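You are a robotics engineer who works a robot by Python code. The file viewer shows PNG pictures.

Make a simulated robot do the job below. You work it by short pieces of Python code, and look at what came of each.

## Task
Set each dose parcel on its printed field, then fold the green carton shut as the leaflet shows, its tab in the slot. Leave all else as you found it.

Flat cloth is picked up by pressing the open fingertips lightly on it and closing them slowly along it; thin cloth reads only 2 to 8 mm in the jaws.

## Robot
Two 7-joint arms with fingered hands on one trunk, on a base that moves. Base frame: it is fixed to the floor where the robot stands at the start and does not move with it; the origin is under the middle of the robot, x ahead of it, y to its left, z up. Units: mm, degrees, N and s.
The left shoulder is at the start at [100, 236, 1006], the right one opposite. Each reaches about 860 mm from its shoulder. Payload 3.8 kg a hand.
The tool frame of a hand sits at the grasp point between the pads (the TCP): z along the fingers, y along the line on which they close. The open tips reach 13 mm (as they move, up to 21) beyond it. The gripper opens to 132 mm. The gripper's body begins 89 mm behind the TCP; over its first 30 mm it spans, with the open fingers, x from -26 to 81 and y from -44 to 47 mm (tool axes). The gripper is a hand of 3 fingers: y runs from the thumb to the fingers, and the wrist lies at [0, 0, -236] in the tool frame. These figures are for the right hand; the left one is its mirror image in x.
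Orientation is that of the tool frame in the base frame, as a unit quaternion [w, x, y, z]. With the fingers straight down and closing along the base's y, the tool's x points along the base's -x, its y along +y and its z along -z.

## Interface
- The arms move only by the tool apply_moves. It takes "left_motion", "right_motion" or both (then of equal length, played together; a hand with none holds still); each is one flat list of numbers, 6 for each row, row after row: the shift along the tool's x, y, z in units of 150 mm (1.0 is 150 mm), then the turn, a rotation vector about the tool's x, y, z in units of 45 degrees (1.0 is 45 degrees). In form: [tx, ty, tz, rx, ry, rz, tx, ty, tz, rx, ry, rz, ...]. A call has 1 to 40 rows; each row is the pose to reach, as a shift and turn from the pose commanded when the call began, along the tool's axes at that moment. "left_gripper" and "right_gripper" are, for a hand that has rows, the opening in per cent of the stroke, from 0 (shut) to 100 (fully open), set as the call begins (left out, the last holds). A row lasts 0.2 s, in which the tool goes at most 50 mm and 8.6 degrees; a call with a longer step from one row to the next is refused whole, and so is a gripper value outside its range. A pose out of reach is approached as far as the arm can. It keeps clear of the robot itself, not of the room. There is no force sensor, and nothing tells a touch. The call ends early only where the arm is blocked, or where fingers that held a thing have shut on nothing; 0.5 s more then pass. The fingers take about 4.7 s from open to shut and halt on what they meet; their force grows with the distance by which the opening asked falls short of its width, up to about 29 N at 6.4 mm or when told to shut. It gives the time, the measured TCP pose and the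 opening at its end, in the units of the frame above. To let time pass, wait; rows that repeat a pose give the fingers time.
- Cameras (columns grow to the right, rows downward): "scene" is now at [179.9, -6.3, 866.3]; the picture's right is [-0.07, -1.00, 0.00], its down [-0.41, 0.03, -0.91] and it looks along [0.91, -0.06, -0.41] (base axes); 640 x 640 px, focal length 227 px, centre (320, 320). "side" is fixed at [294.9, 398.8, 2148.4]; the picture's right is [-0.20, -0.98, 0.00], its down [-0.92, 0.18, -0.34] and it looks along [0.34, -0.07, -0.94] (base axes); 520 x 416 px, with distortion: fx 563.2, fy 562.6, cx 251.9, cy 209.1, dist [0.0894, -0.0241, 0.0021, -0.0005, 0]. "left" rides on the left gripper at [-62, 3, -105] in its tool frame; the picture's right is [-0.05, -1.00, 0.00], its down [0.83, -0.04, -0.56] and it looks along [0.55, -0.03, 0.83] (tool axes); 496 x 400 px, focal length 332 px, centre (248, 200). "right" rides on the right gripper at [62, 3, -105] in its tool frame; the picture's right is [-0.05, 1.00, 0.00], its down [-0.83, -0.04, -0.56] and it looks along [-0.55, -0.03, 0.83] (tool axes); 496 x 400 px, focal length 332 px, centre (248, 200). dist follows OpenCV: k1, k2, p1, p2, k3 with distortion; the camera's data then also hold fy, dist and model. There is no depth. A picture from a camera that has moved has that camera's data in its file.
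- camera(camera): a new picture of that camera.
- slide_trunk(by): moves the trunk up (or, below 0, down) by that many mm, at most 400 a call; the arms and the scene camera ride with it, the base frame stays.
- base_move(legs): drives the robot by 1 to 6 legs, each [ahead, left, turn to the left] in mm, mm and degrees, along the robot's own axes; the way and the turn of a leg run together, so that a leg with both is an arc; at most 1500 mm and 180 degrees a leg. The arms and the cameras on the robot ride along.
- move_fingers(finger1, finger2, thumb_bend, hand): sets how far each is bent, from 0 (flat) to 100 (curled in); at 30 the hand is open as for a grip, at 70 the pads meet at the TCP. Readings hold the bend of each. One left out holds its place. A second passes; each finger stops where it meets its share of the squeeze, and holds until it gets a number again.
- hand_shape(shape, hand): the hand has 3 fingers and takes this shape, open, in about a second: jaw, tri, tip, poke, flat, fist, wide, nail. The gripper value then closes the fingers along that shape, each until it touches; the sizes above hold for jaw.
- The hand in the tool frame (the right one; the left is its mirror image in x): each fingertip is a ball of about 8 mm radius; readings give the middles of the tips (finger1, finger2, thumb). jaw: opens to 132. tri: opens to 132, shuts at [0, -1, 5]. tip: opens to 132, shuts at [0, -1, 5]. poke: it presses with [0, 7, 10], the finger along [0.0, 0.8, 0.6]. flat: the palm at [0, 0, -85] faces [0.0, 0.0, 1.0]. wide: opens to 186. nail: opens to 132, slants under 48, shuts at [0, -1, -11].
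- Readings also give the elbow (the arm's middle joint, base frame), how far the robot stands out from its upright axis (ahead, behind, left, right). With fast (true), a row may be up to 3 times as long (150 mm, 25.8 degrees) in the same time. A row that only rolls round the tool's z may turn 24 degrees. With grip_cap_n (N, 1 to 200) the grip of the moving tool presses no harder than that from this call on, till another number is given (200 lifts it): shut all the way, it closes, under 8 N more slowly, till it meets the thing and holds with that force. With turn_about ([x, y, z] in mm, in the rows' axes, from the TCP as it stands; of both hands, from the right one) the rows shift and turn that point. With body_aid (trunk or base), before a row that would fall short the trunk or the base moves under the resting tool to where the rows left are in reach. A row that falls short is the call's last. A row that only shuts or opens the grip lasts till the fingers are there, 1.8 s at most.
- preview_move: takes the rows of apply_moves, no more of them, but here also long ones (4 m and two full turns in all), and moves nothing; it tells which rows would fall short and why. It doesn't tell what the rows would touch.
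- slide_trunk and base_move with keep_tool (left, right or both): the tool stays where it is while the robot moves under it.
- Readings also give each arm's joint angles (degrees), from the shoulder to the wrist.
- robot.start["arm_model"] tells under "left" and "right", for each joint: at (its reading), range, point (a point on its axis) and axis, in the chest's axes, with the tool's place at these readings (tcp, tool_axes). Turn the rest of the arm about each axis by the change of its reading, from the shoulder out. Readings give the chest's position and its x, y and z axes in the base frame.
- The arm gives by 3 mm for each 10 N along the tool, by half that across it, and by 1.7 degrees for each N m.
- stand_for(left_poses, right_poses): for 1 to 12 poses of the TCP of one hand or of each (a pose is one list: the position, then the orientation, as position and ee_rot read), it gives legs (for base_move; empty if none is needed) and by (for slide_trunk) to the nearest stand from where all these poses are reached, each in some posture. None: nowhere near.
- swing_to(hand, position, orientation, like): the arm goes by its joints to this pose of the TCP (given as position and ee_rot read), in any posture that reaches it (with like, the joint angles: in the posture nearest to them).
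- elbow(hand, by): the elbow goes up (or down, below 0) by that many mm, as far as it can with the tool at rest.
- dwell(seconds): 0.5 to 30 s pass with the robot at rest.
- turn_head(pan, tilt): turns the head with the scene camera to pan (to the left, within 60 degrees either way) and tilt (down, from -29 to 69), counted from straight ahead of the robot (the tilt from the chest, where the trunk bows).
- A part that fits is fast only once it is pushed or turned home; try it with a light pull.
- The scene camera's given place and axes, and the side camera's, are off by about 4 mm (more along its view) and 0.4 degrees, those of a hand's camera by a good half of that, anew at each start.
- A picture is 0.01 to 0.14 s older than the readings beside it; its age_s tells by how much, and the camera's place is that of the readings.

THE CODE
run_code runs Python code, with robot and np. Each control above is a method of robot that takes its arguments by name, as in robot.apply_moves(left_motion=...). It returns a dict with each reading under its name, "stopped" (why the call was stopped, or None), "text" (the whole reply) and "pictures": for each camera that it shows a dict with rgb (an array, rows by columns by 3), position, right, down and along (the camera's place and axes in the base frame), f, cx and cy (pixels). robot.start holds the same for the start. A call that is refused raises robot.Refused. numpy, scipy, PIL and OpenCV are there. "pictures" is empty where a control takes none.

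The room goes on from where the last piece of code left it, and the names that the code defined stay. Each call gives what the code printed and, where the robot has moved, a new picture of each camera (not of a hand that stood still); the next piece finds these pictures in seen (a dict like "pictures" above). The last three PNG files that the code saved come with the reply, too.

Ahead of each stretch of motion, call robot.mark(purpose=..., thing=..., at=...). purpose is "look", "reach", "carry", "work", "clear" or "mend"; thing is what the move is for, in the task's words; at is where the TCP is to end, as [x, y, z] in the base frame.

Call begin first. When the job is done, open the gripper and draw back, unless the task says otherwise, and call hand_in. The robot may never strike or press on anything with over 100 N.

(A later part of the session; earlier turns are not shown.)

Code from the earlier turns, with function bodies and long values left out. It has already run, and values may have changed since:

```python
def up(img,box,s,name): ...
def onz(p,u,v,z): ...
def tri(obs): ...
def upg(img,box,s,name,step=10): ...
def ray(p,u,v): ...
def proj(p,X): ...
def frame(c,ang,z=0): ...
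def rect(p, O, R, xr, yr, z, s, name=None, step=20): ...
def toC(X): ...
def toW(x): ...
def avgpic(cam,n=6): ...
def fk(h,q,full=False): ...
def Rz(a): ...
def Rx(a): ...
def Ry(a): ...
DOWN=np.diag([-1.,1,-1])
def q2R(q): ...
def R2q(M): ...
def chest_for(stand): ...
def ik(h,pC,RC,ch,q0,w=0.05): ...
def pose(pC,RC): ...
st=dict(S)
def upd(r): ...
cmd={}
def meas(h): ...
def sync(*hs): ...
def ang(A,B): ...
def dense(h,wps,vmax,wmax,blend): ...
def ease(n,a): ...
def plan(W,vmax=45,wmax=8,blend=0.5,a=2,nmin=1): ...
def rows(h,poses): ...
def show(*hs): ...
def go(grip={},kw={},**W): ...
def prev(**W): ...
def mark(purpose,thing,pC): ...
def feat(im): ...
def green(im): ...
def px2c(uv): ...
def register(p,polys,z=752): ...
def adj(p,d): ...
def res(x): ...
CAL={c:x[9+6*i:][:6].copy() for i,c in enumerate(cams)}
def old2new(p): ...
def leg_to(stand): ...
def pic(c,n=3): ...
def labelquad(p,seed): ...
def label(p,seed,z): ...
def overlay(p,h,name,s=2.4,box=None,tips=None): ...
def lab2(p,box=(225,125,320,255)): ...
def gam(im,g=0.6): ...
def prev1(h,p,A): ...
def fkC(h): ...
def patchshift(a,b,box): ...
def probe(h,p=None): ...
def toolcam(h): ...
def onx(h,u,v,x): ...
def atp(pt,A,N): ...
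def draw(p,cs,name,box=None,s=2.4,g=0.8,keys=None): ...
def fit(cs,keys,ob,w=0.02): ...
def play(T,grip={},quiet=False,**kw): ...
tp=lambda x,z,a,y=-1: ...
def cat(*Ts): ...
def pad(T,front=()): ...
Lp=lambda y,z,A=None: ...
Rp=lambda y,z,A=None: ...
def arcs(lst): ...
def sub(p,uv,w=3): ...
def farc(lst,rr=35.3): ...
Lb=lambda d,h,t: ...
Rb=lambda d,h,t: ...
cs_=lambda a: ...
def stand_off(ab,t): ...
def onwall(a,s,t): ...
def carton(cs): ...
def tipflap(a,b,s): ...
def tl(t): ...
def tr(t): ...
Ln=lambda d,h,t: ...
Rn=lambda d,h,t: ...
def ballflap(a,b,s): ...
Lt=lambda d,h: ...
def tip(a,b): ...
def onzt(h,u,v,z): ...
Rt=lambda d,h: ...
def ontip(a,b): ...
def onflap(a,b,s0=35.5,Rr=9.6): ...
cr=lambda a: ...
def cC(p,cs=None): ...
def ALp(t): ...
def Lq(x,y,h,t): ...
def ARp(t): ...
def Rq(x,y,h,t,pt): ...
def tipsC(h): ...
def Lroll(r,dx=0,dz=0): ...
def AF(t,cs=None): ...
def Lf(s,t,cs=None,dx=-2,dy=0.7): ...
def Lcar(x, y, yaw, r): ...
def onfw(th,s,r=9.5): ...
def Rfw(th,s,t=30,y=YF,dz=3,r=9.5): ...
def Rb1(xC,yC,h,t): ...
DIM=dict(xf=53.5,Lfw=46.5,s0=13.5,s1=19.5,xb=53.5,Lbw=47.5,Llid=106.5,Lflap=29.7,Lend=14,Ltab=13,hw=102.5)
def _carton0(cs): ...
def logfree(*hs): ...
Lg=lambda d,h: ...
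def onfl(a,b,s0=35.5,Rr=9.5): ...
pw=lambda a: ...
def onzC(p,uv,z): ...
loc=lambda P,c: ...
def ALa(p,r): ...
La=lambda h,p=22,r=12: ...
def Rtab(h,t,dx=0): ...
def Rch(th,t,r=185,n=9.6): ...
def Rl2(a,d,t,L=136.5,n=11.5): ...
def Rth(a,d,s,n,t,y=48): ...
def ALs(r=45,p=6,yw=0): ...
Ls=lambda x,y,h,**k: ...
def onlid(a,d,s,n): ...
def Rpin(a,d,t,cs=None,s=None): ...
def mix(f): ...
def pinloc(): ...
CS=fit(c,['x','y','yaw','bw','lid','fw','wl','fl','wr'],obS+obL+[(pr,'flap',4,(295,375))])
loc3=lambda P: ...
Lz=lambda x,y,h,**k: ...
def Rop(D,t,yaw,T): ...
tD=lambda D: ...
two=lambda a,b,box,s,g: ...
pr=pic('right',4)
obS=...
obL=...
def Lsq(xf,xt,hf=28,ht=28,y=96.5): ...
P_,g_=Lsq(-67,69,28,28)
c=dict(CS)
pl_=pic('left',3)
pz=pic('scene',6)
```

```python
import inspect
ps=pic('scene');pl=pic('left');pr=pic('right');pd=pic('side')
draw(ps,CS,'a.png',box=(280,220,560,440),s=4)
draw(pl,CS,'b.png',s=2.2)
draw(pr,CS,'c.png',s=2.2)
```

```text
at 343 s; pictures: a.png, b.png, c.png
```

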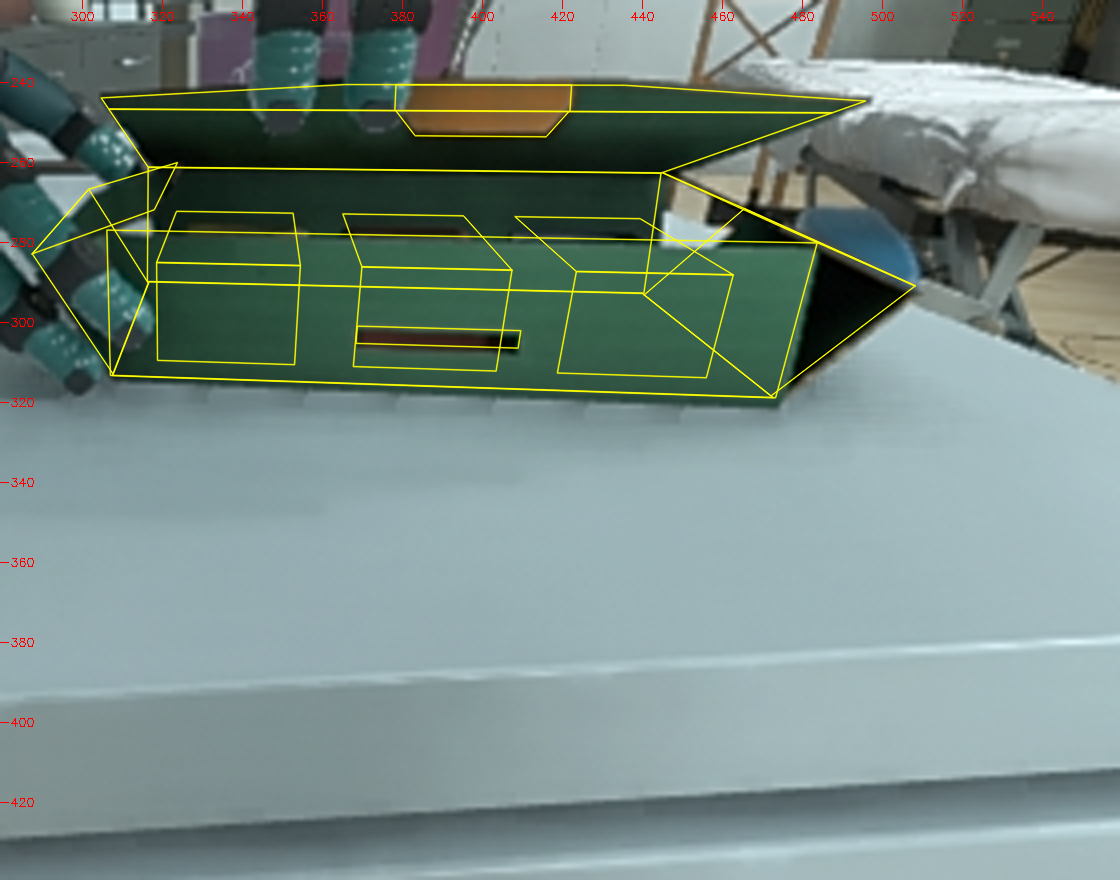

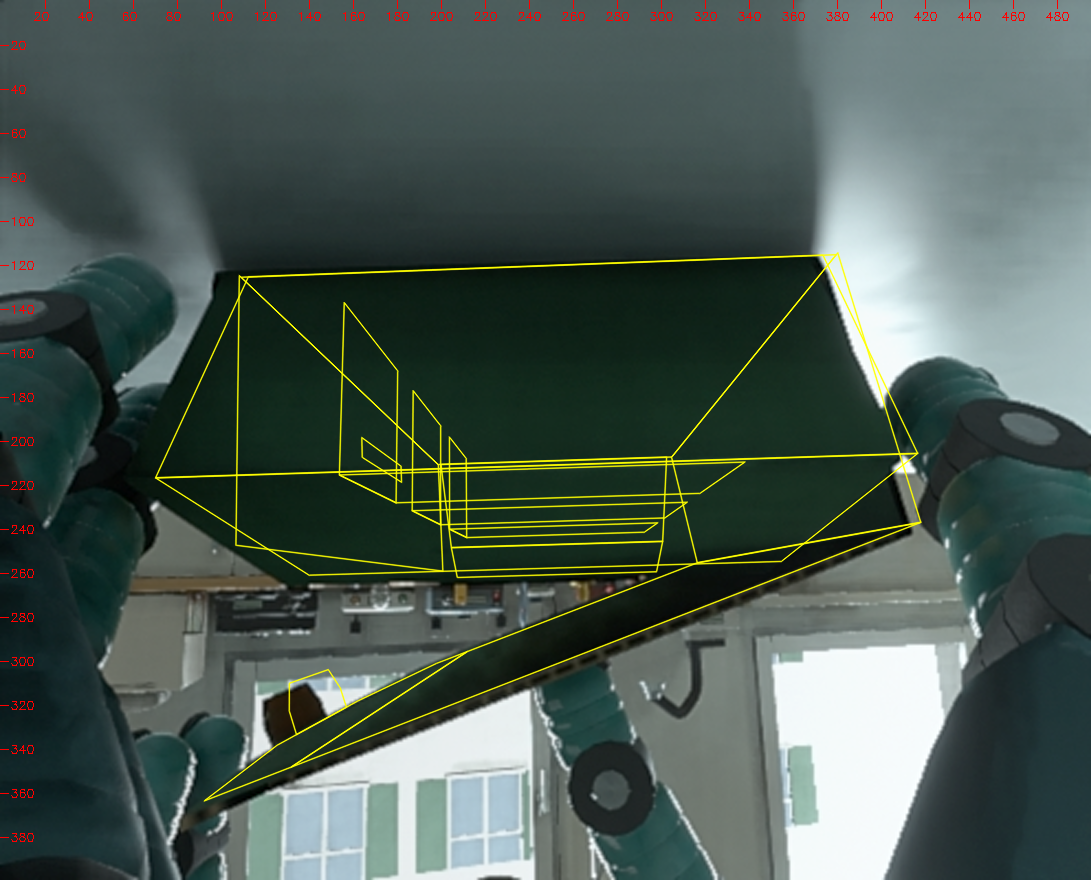

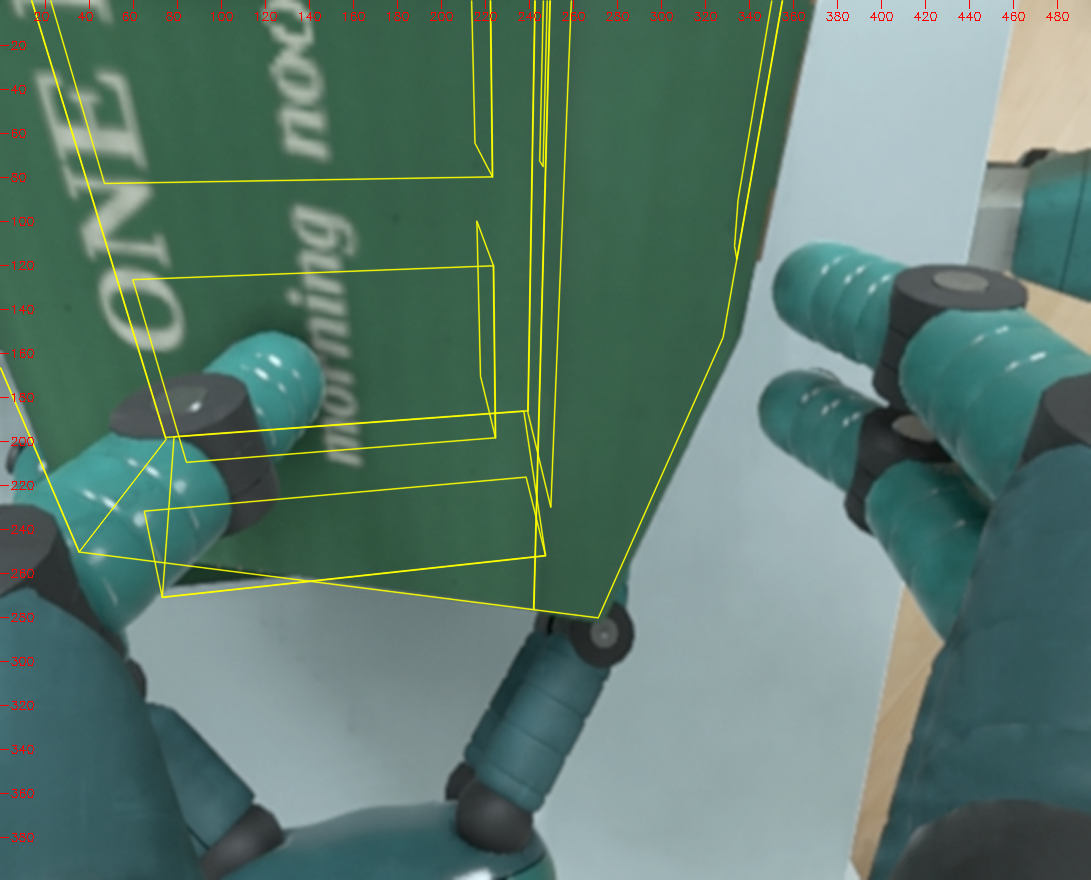

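```python
PL,g=Lsq(-71,69,28,28)
PR=(cmd['right'][0]+np.array([1.7,-0.3,7.]),cmd['right'][1])
mark('mend','green carton lid',PR[0])
T=plan({'left':[PL],'right':[PR]},vmax=3,wmax=3,nmin=3)
play(T,grip={'left':g})
ps=pic('scene');pl=pic('left');pr=probe('right')
draw(ps,CS,'a.png',box=(280,220,560,440),s=4)
draw(pl,CS,'b.png',s=2.2,g=0.55)
```

```text
left pos [-15.3  94.1 782.9] err [-0.7  1.  -0.6] ang 0.2 gap 122.2 q [113.8, 60.9, -86.5, 100.5, -52.9, 42.9, 30.4]
right pos [-61.7  40.1 851.5] err [-1.5 -1.3  0.1] ang 0.2 gap 78.2 q [115.6, 52.2, -63.0, 102.0, 105.6, -101.6, -96.7]
  cmd [-60.1  41.4 851.4] read [-1.5 -1.3  0.1] fk [ 0.3 -0.7 -1.2] cam [-1.3 -0.4  0.4] tips [[12.4, 47.0, 5.5], [-12.5, 46.5, 5.0], [-0.5, -49.0, 4.6]] [47.0, 46.0, 46.0]
at 345 s; pictures: scene, right, left, side, a.png, b.png
```

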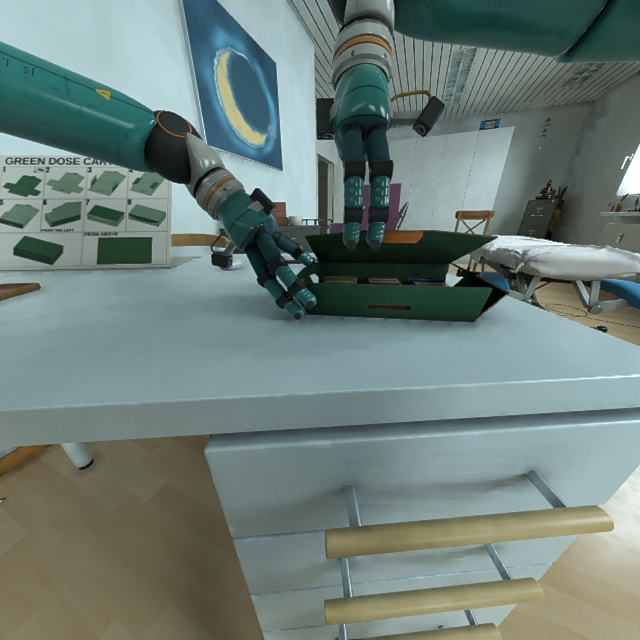

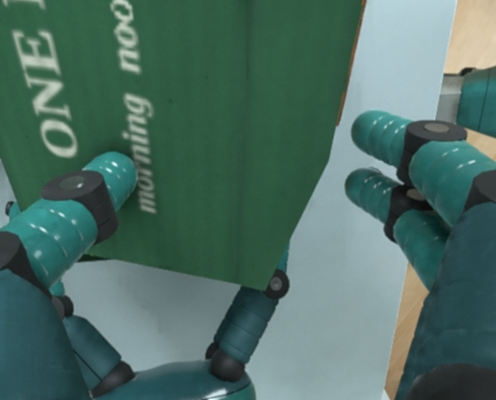

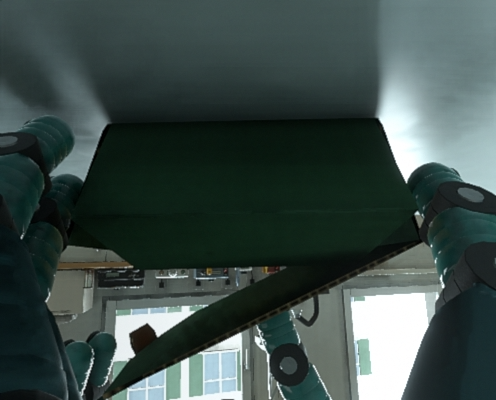

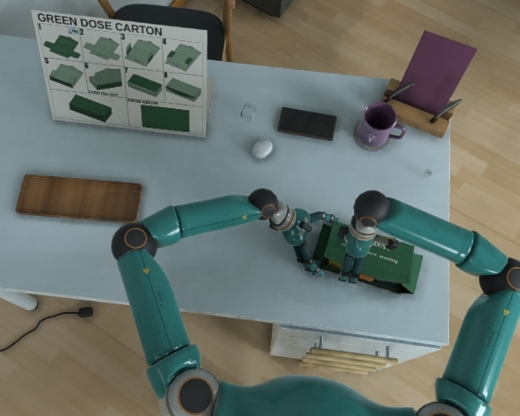

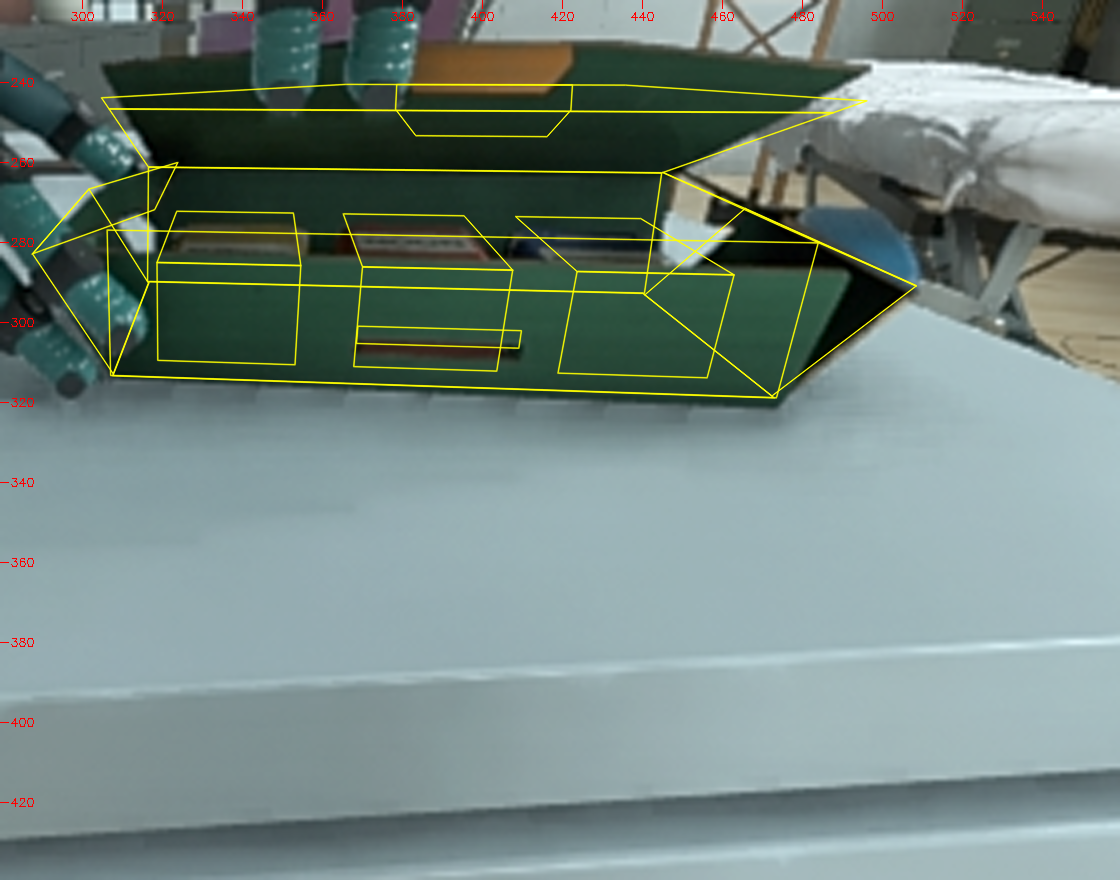

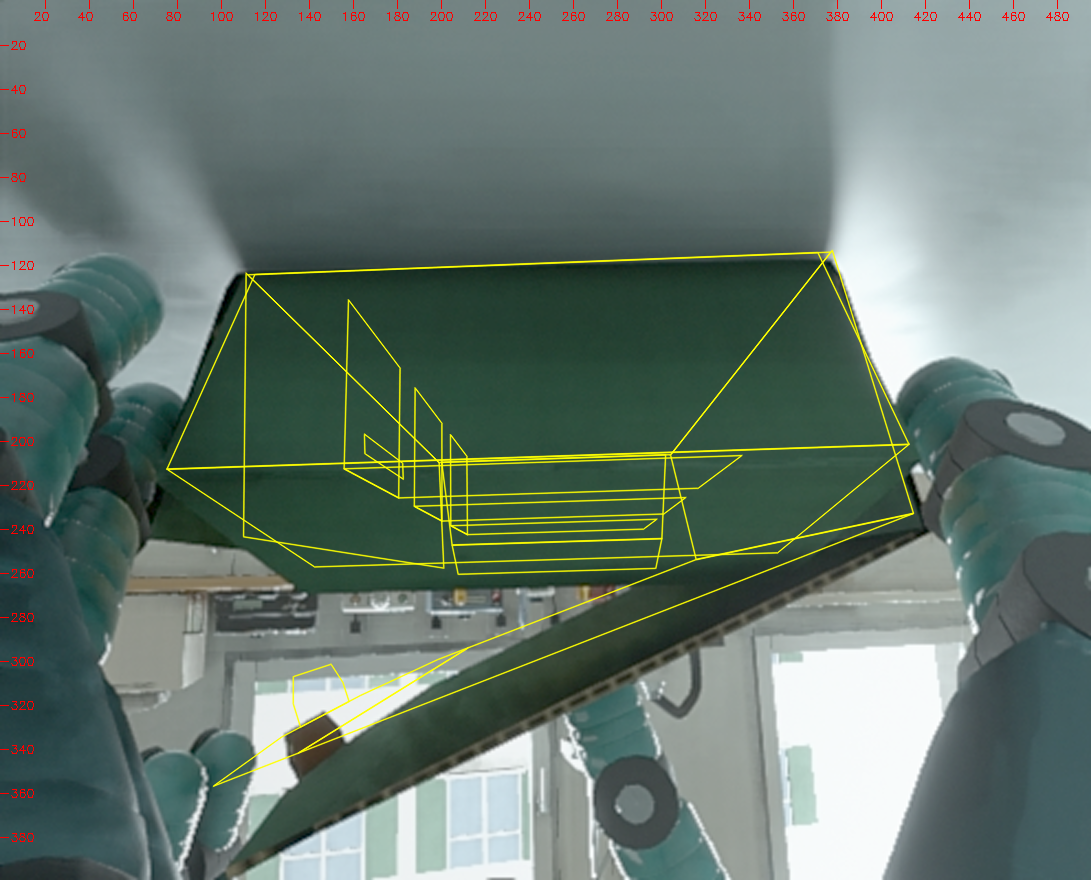

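```python
M=carton(CS)
for k,v in M.items():
    if k.startswith('top') or k.startswith('front') and k!='front': continue
    print(k,[tuple(np.round(proj(ps,toW(x))[0]).astype(int).tolist()) for x in v],[tuple(np.round(proj(pl,toW(x))[0]).astype(int).tolist()) for x in v])
```

```text
base [(473, 319), (440, 293), (317, 290), (308, 313)] [(199, 209), (304, 206), (377, 114), (112, 124)]
bw [(440, 293), (445, 263), (316, 261), (316, 290)] [(304, 206), (316, 254), (415, 233), (378, 113)]
lid [(445, 263), (488, 248), (307, 247), (316, 261)] [(316, 254), (212, 294), (135, 342), (415, 233)]
flap [(488, 248), (496, 245), (436, 241), (366, 240), (305, 244), (307, 247)] [(212, 294), (198, 299), (163, 315), (127, 334), (96, 357), (135, 342)]
tab [(422, 241), (422, 247), (416, 254), (383, 253), (378, 247), (379, 241)] [(158, 318), (155, 310), (150, 301), (133, 307), (133, 319), (136, 330)]
fw [(474, 319), (484, 280), (306, 277), (307, 313)] [(199, 210), (201, 258), (110, 243), (111, 123)]
slot [(409, 306), (410, 302), (369, 301), (368, 305)] [(182, 210), (183, 217), (165, 206), (165, 197)]
wl [(308, 313), (288, 283), (302, 267), (317, 290)] [(115, 124), (75, 213), (412, 201), (371, 114)]
fl [(288, 283), (318, 272), (324, 260), (302, 267)] [(75, 213), (142, 257), (353, 251), (412, 201)]
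wr [(472, 318), (508, 291), (466, 272), (441, 293)] [(200, 209), (205, 247), (300, 244), (302, 206)]
fr [(508, 291), (474, 276), (445, 263), (466, 272)] [(205, 247), (208, 260), (297, 258), (300, 244)]
at 345 s; pictures: none, as the robot has not moved
```

```python
S4=lambda X,Y:(280+X/4-0.5,220+Y/4-0.5); L2=lambda X,Y:(X/2.2-0.5,Y/2.2-0.5)
ob=[(ps,'fw',0,S4(779,404)),(ps,'fw',1,S4(850,272)),(ps,'slot',1,S4(522,349)),(ps,'slot',2,S4(356,345)),(ps,'flap',1,S4(872,63)),(ps,'flap',4,S4(103,63)),(ps,'tab',0,S4(573,45)),(ps,'tab',2,S4(548,93)),(ps,'wr',1,S4(917,288)),
(pl,'wl',0,L2(243,272)),(pl,'wl',3,L2(822,259)),(pl,'bw',2,L2(925,532)),(pl,'fl',1,L2(298,592)),(pl,'wl',2,L2(912,460)),(pl,'tab',3,L2(285,735)),(pl,'tab',2,L2(325,711))]
CS=fit(CS,['x','y','yaw','fw','bw','lid','wr','wl','fl'],ob)
draw(ps,CS,'a.png',box=(280,220,560,440),s=4)
draw(pl,CS,'b.png',s=2.2,g=0.55)
print([loc3(t) for t in tipsC('right')],[loc3(t) for t in tipsC('left')])
```

```text
{'x': -36.2, 'y': -8.2, 'yaw': -12.0, 'flap': 0, 'tab': 89, 'wr': 54.8, 'fr': 108, 'wl': 60.9, 'fl': 94.6, 'roll': 0, 'fw': 72.8, 'bw': 78.6, 'lid': 76.9} rms 2.55
[array([-78.9,  25.1,  98.7]), array([-81.5,  49.9,  99.1]), array([13. , 50.1, 81.3])] [array([-69.4, 109.3,  11.3]), array([-70.6,  92.3,  27.7]), array([69.8, 99.8, 27.5])]
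at 345 s; pictures: a.png, b.png
```

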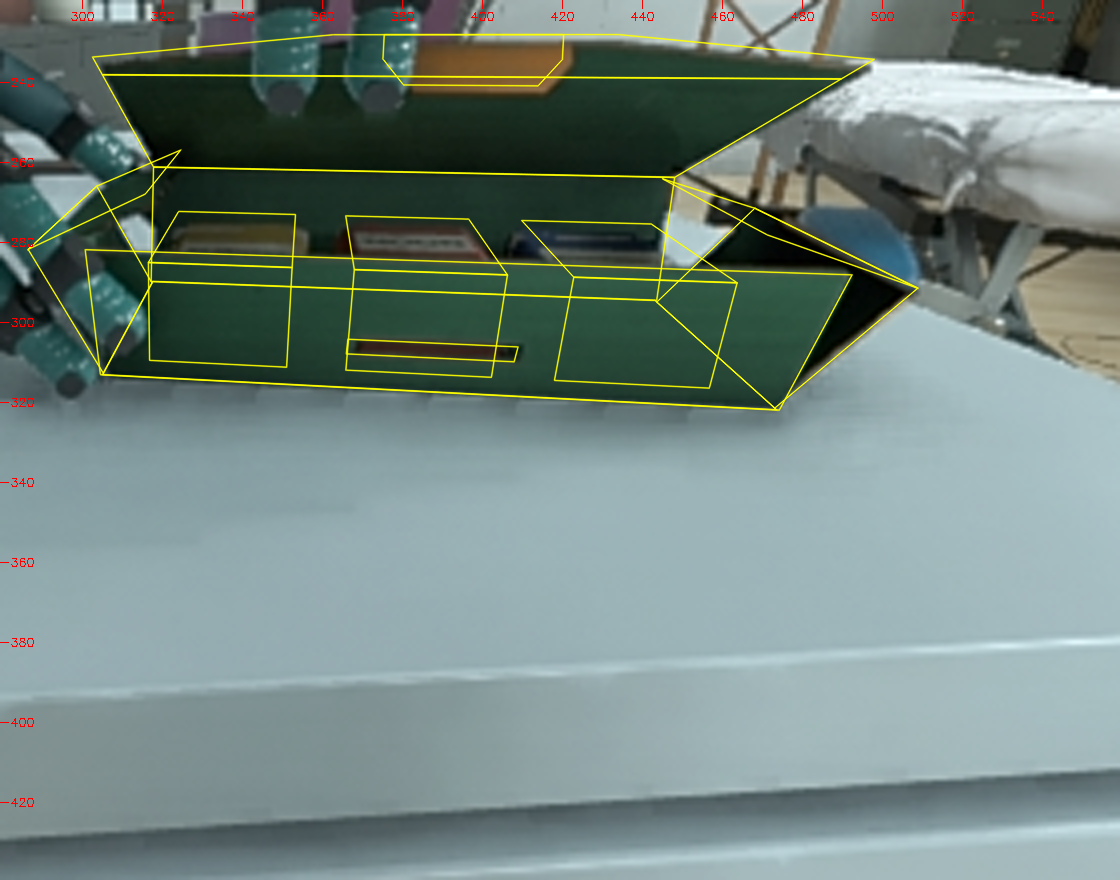

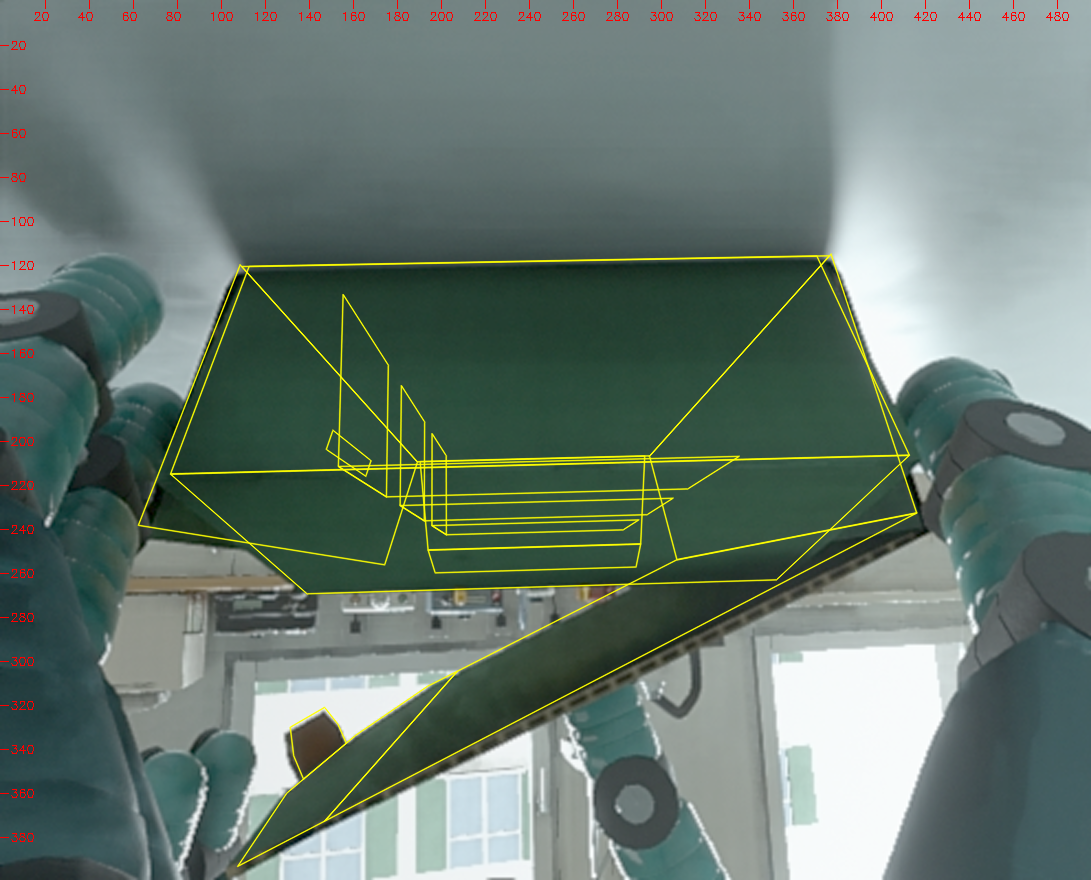

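```python
C1=dict(CS);C1.update(x=-33.5,y=-10,yaw=-9.5)
Cs=fit(C1,['x','y','yaw','fw','lid','wr'],[o for o in ob if o[0] is ps],w=0.1)
Cl=fit(C1,['x','y','z','yaw','bw','lid','wl','fl'],[o for o in ob if o[0] is pl],w=0.1)
CS=dict(Cs)
Tt=loc3(tipsC('right')[2]);print(Tt)
for a,d in((78.6,156),(78.6,157),(77.5,156)):
    v=np.array([Tt[0],Tt[2]])-onlid(a,d,0,0);print(a,d,v@cs_(d),v@cs_(d+90))
pd=pic('side');draw(pd,CS,'a.png',box=(290,200,440,310),s=7,keys=['lid','flap','fw','wr','fr','wl','fl'])
```

```text
{'x': -35.1, 'y': -8.7, 'yaw': -9.7, 'flap': 0, 'tab': 89, 'wr': 51.8, 'fr': 108, 'wl': 60.9, 'fl': 94.6, 'roll': 0, 'fw': 71.5, 'bw': 78.6, 'lid': 77.8} rms 0.66
{'x': -35.0, 'y': -6.0, 'yaw': -11.1, 'flap': 0, 'tab': 89, 'wr': 54.8, 'fr': 108, 'wl': 59.4, 'fl': 99.2, 'roll': 0, 'fw': 72.8, 'bw': 78.8, 'lid': 77.1, 'z': 759.7} rms 1.37
[13.9 49.8 81.3]
78.6 156 57.670987243613034 -11.234704292570473
78.6 157 57.46613104740349 -12.239490701705117
77.5 156 58.572201978621614 -11.042323043830532
at 345 s; pictures: a.png
```

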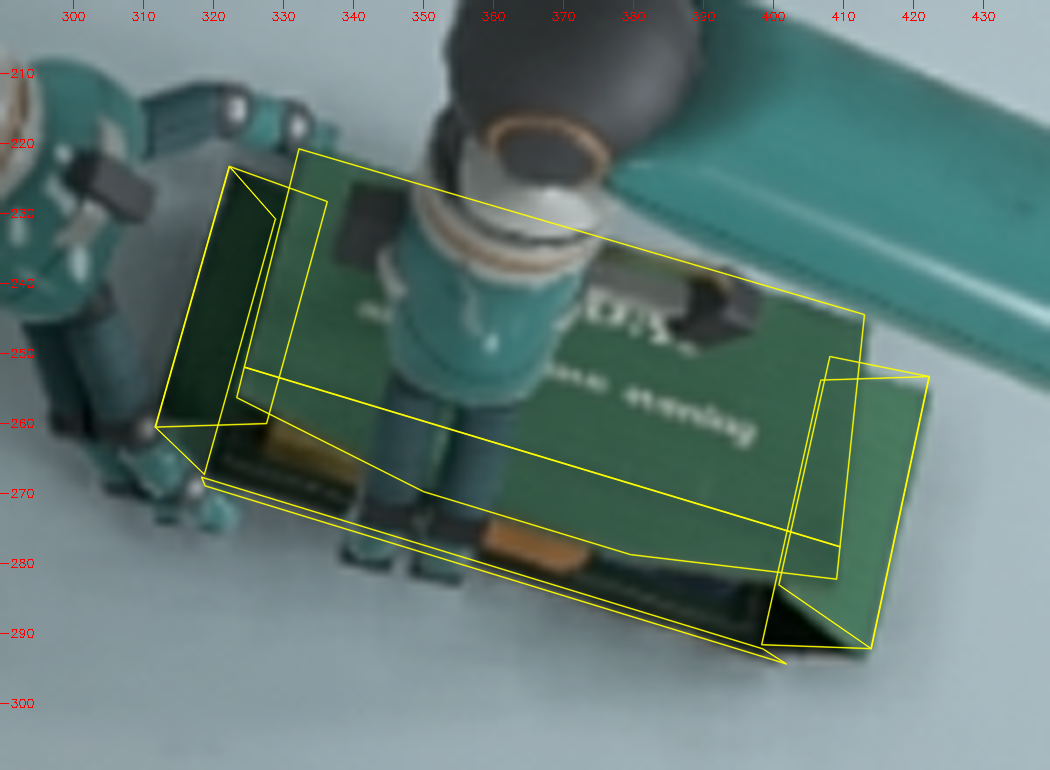

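```python
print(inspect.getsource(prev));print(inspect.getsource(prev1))
print([j['range'] for j in robot.start['arm_model']['right']['joints']] if 'joints' in robot.start['arm_model']['right'] else robot.start['arm_model']['right'])
for X,Y,yw in((-35,-8.7,-9.7),(-20,-8,-5),(-8,-5,-4)):
    c=dict(CS);c.update(x=X,y=Y,yaw=yw)
    W=[Rop(95,-3,-4.6,cC((7,50,65))),Rop(65,-3,yw,cC((-5,50,57),c)),Rop(65,30,yw,cC((-5,50,57),c))]
    T=plan({'right':W},vmax=10,wmax=4)
    r=robot.preview_move(right_motion=rows('right',T['right']));print(X,r['text'][:400])
    print(ik('right',*W[-1]))
```

```text
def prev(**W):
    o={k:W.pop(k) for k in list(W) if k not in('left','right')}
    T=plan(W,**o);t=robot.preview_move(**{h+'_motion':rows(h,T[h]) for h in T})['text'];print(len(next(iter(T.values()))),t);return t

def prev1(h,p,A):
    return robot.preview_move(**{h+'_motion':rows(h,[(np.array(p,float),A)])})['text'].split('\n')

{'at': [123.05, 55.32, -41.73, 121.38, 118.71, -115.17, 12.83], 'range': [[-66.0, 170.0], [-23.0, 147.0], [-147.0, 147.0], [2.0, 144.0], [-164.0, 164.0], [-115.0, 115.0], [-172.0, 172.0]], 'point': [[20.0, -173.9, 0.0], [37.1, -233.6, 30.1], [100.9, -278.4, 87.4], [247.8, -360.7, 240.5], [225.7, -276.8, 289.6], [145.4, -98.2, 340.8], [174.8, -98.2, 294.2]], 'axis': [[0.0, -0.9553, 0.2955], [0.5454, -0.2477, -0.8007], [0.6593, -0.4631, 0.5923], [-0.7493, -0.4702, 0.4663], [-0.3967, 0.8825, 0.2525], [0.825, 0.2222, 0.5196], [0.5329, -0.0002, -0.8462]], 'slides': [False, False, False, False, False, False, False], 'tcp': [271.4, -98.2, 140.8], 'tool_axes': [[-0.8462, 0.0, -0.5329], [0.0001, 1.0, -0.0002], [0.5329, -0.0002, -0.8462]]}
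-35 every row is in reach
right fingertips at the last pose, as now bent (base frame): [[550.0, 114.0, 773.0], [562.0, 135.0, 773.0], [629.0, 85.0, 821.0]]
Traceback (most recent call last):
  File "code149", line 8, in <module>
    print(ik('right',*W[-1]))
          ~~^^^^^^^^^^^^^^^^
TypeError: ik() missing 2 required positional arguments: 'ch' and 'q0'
at 345 s; pictures: scene, side
```

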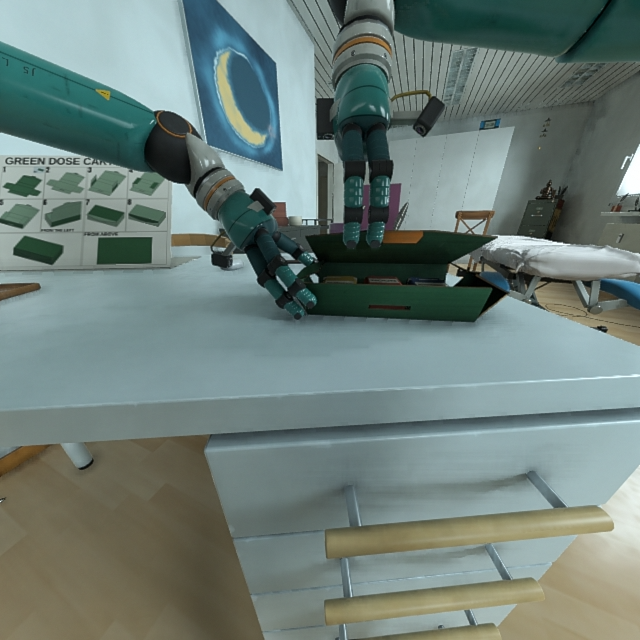

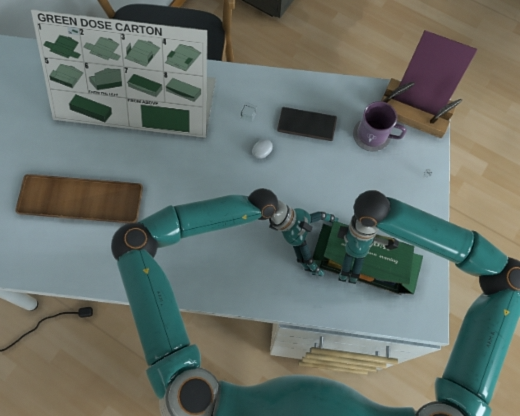

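```python
T0=tipsC('right')[2];TH=np.array(st['right_fingertips'][2])
def thumbpose(T,t,yaw,TH=TH): return atp(T,Rz(yaw)@Ry(-t)@Rz(90)@DOWN,TH)
W=[]
for f in (0.33,0.66,1.0):
    d=156.4+f*(172-156.4);dd=onlid(78.6,d,60,-8.5)-onlid(78.6,156.4,60,-8.5)
    W.append(thumbpose(T0+Rz(CS['yaw'])@np.array([dd[0],0,dd[1]]),-11+8*f,-4.6))
mark('work','green carton lid',W[-1][0])
play(plan({'right':W},vmax=4,wmax=2.5))
ps=pic('scene');pl=pic('left');pr=probe('right')
CS['lid']=172-78.6
draw(ps,CS,'a.png',box=(280,220,560,440),s=4,keys=['lid','flap','fw','wr','fr','wl','fl','tab','slot'])
draw(pl,CS,'b.png',s=2.2,g=0.55,keys=['lid','flap','fw','bw','wl','fl','tab'])
```

```text
right pos [-69.6  43.5 828.8] err [-1.4  0.9 -0.9] ang 0.2 gap 76.0 q [114.2, 53.5, -64.2, 111.6, 97.6, -97.6, -90.6]
  cmd [-68.2  42.6 829.7] read [-1.4  0.9 -0.9] fk [-0.2  0.2 -1.4] cam [-0.6 -0.  -2.4] tips [[12.4, 47.0, 5.5], [-12.5, 46.5, 5.0], [0.5, -46.6, 4.3]] [47.0, 46.0, 47.0]
at 347 s; pictures: scene, right, side, a.png, b.png
```

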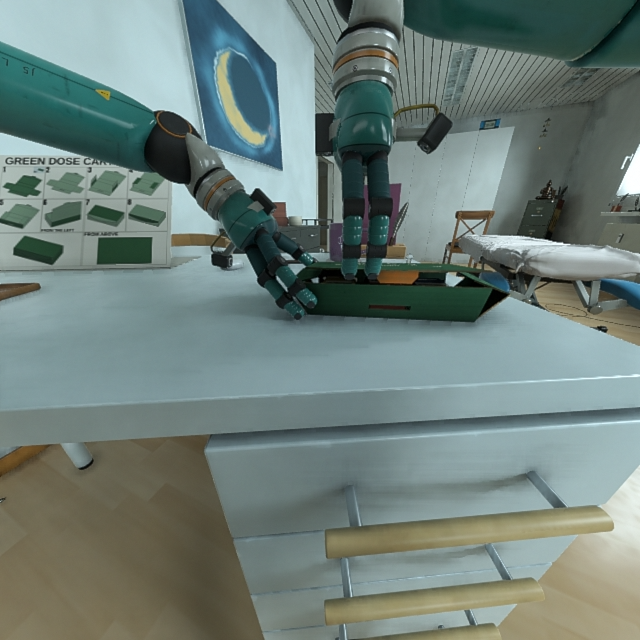

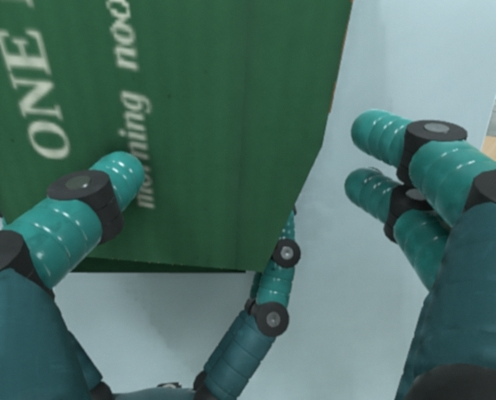

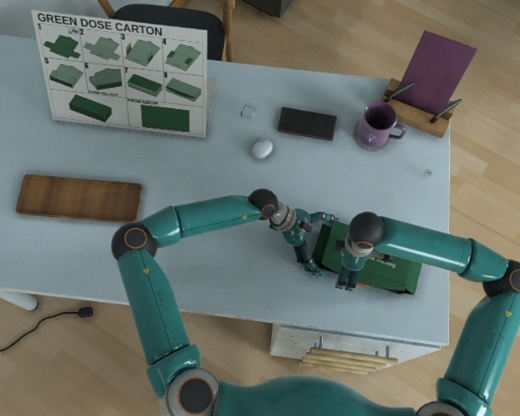

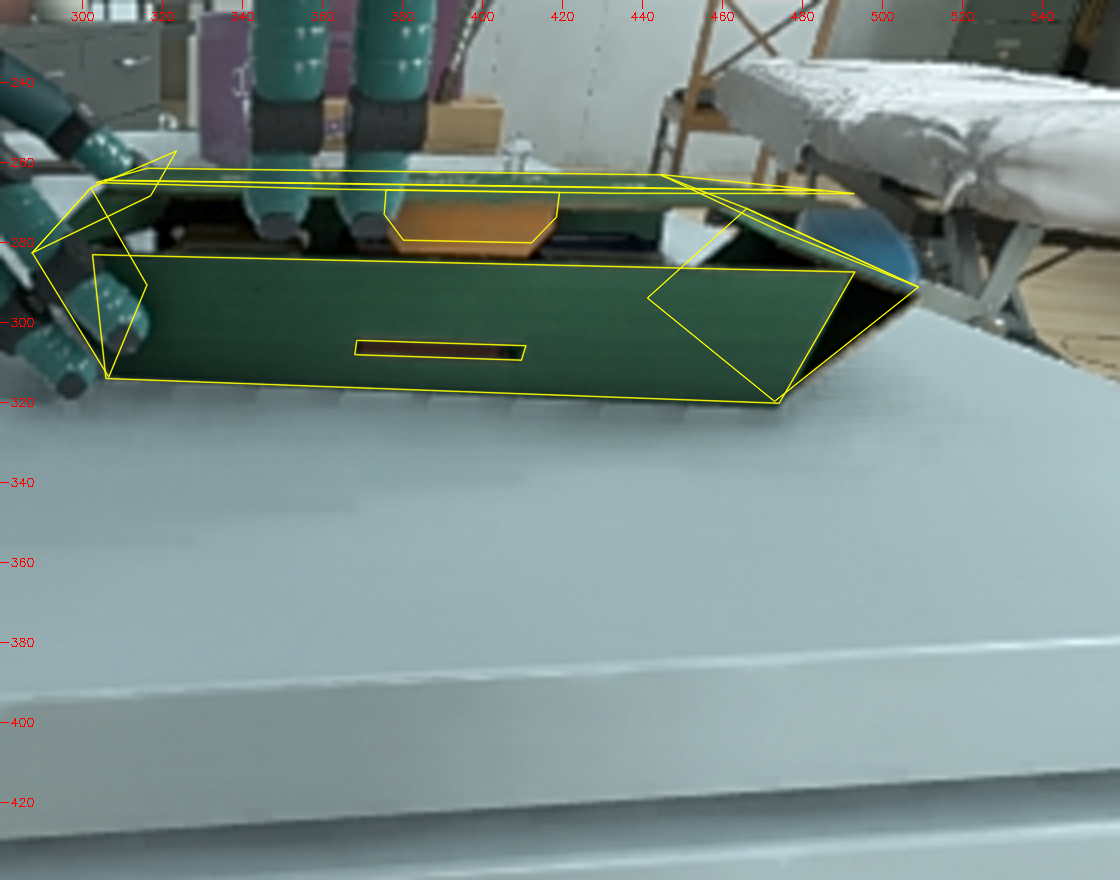

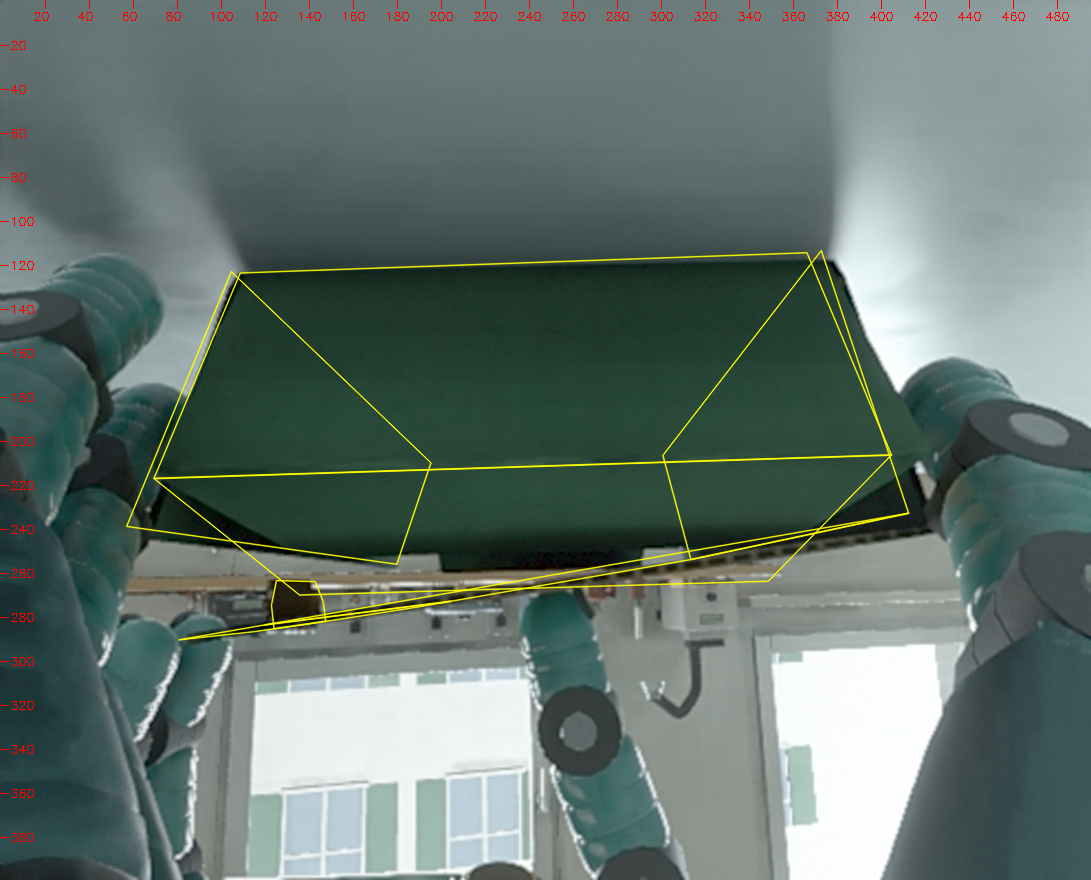

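```python
ob=[(ps,'fw',0,S4(779,404)),(ps,'fw',1,S4(850,272)),(ps,'slot',1,S4(522,349)),(ps,'slot',2,S4(356,345)),(ps,'tab',2,S4(530,256)),(ps,'tab',3,S4(404,253)),(ps,'wr',1,S4(917,297)),
(pl,'wl',0,L2(245,272)),(pl,'wl',3,L2(828,260)),(pl,'bw',2,L2(927,530)),(pl,'fl',1,L2(300,564)),(pl,'wl',2,L2(935,452)),(pl,'wl',1,L2(152,470)),(pl,'fw',2,L2(143,541))]
C1=dict(CS);Cs=fit(C1,['x','y','yaw','fw','lid','wr'],[o for o in ob if o[0] is ps],w=0.2)
C1=dict(Cl);C1['lid']=95;Cl=fit(C1,['x','y','z','yaw','bw','wl','fl','fw'],[o for o in ob if o[0] is pl],w=0.2)
Cs.update(fr=118,wl=Cl['wl'],fl=Cl['fl'])
draw(ps,Cs,'a.png',box=(420,240,530,330),s=10,keys=['none'])
draw(pl,Cl,'b.png',s=2.2,g=0.5,keys=['lid','flap','fw','bw','wl','fl','tab'])
draw(adj(pr,CAL['right']),Cs,'c.png',s=2.2,keys=['lid','flap','fw','wl','fl','tab'])
print([loc3(t) for t in tipsC('right')],[loc3(t) for t in tipsC('left')])
```

```text
{'x': -38.0, 'y': -5.6, 'yaw': -8.1, 'flap': 0, 'tab': 89, 'wr': 47.9, 'fr': 108, 'wl': 60.9, 'fl': 94.6, 'roll': 0, 'fw': 72.1, 'bw': 78.6, 'lid': 94.5} rms 0.47
{'x': -35.8, 'y': -5.4, 'yaw': -12.1, 'flap': 0, 'tab': 89, 'wr': 54.8, 'fr': 108, 'wl': 56.5, 'fl': 107.5, 'roll': 0, 'fw': 75.4, 'bw': 79.3, 'lid': 95, 'z': 759.6} rms 0.69
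[array([-87.2,  28.5,  70.4]), array([-88.9,  53.3,  70.8]), array([ 4.9, 48.6, 66.7])] [array([-66.1, 112.3,  11.3]), array([-66.8,  95.1,  27.6]), array([72.6, 97.2, 27.5])]
at 347 s; pictures: a.png, b.png, c.png
```

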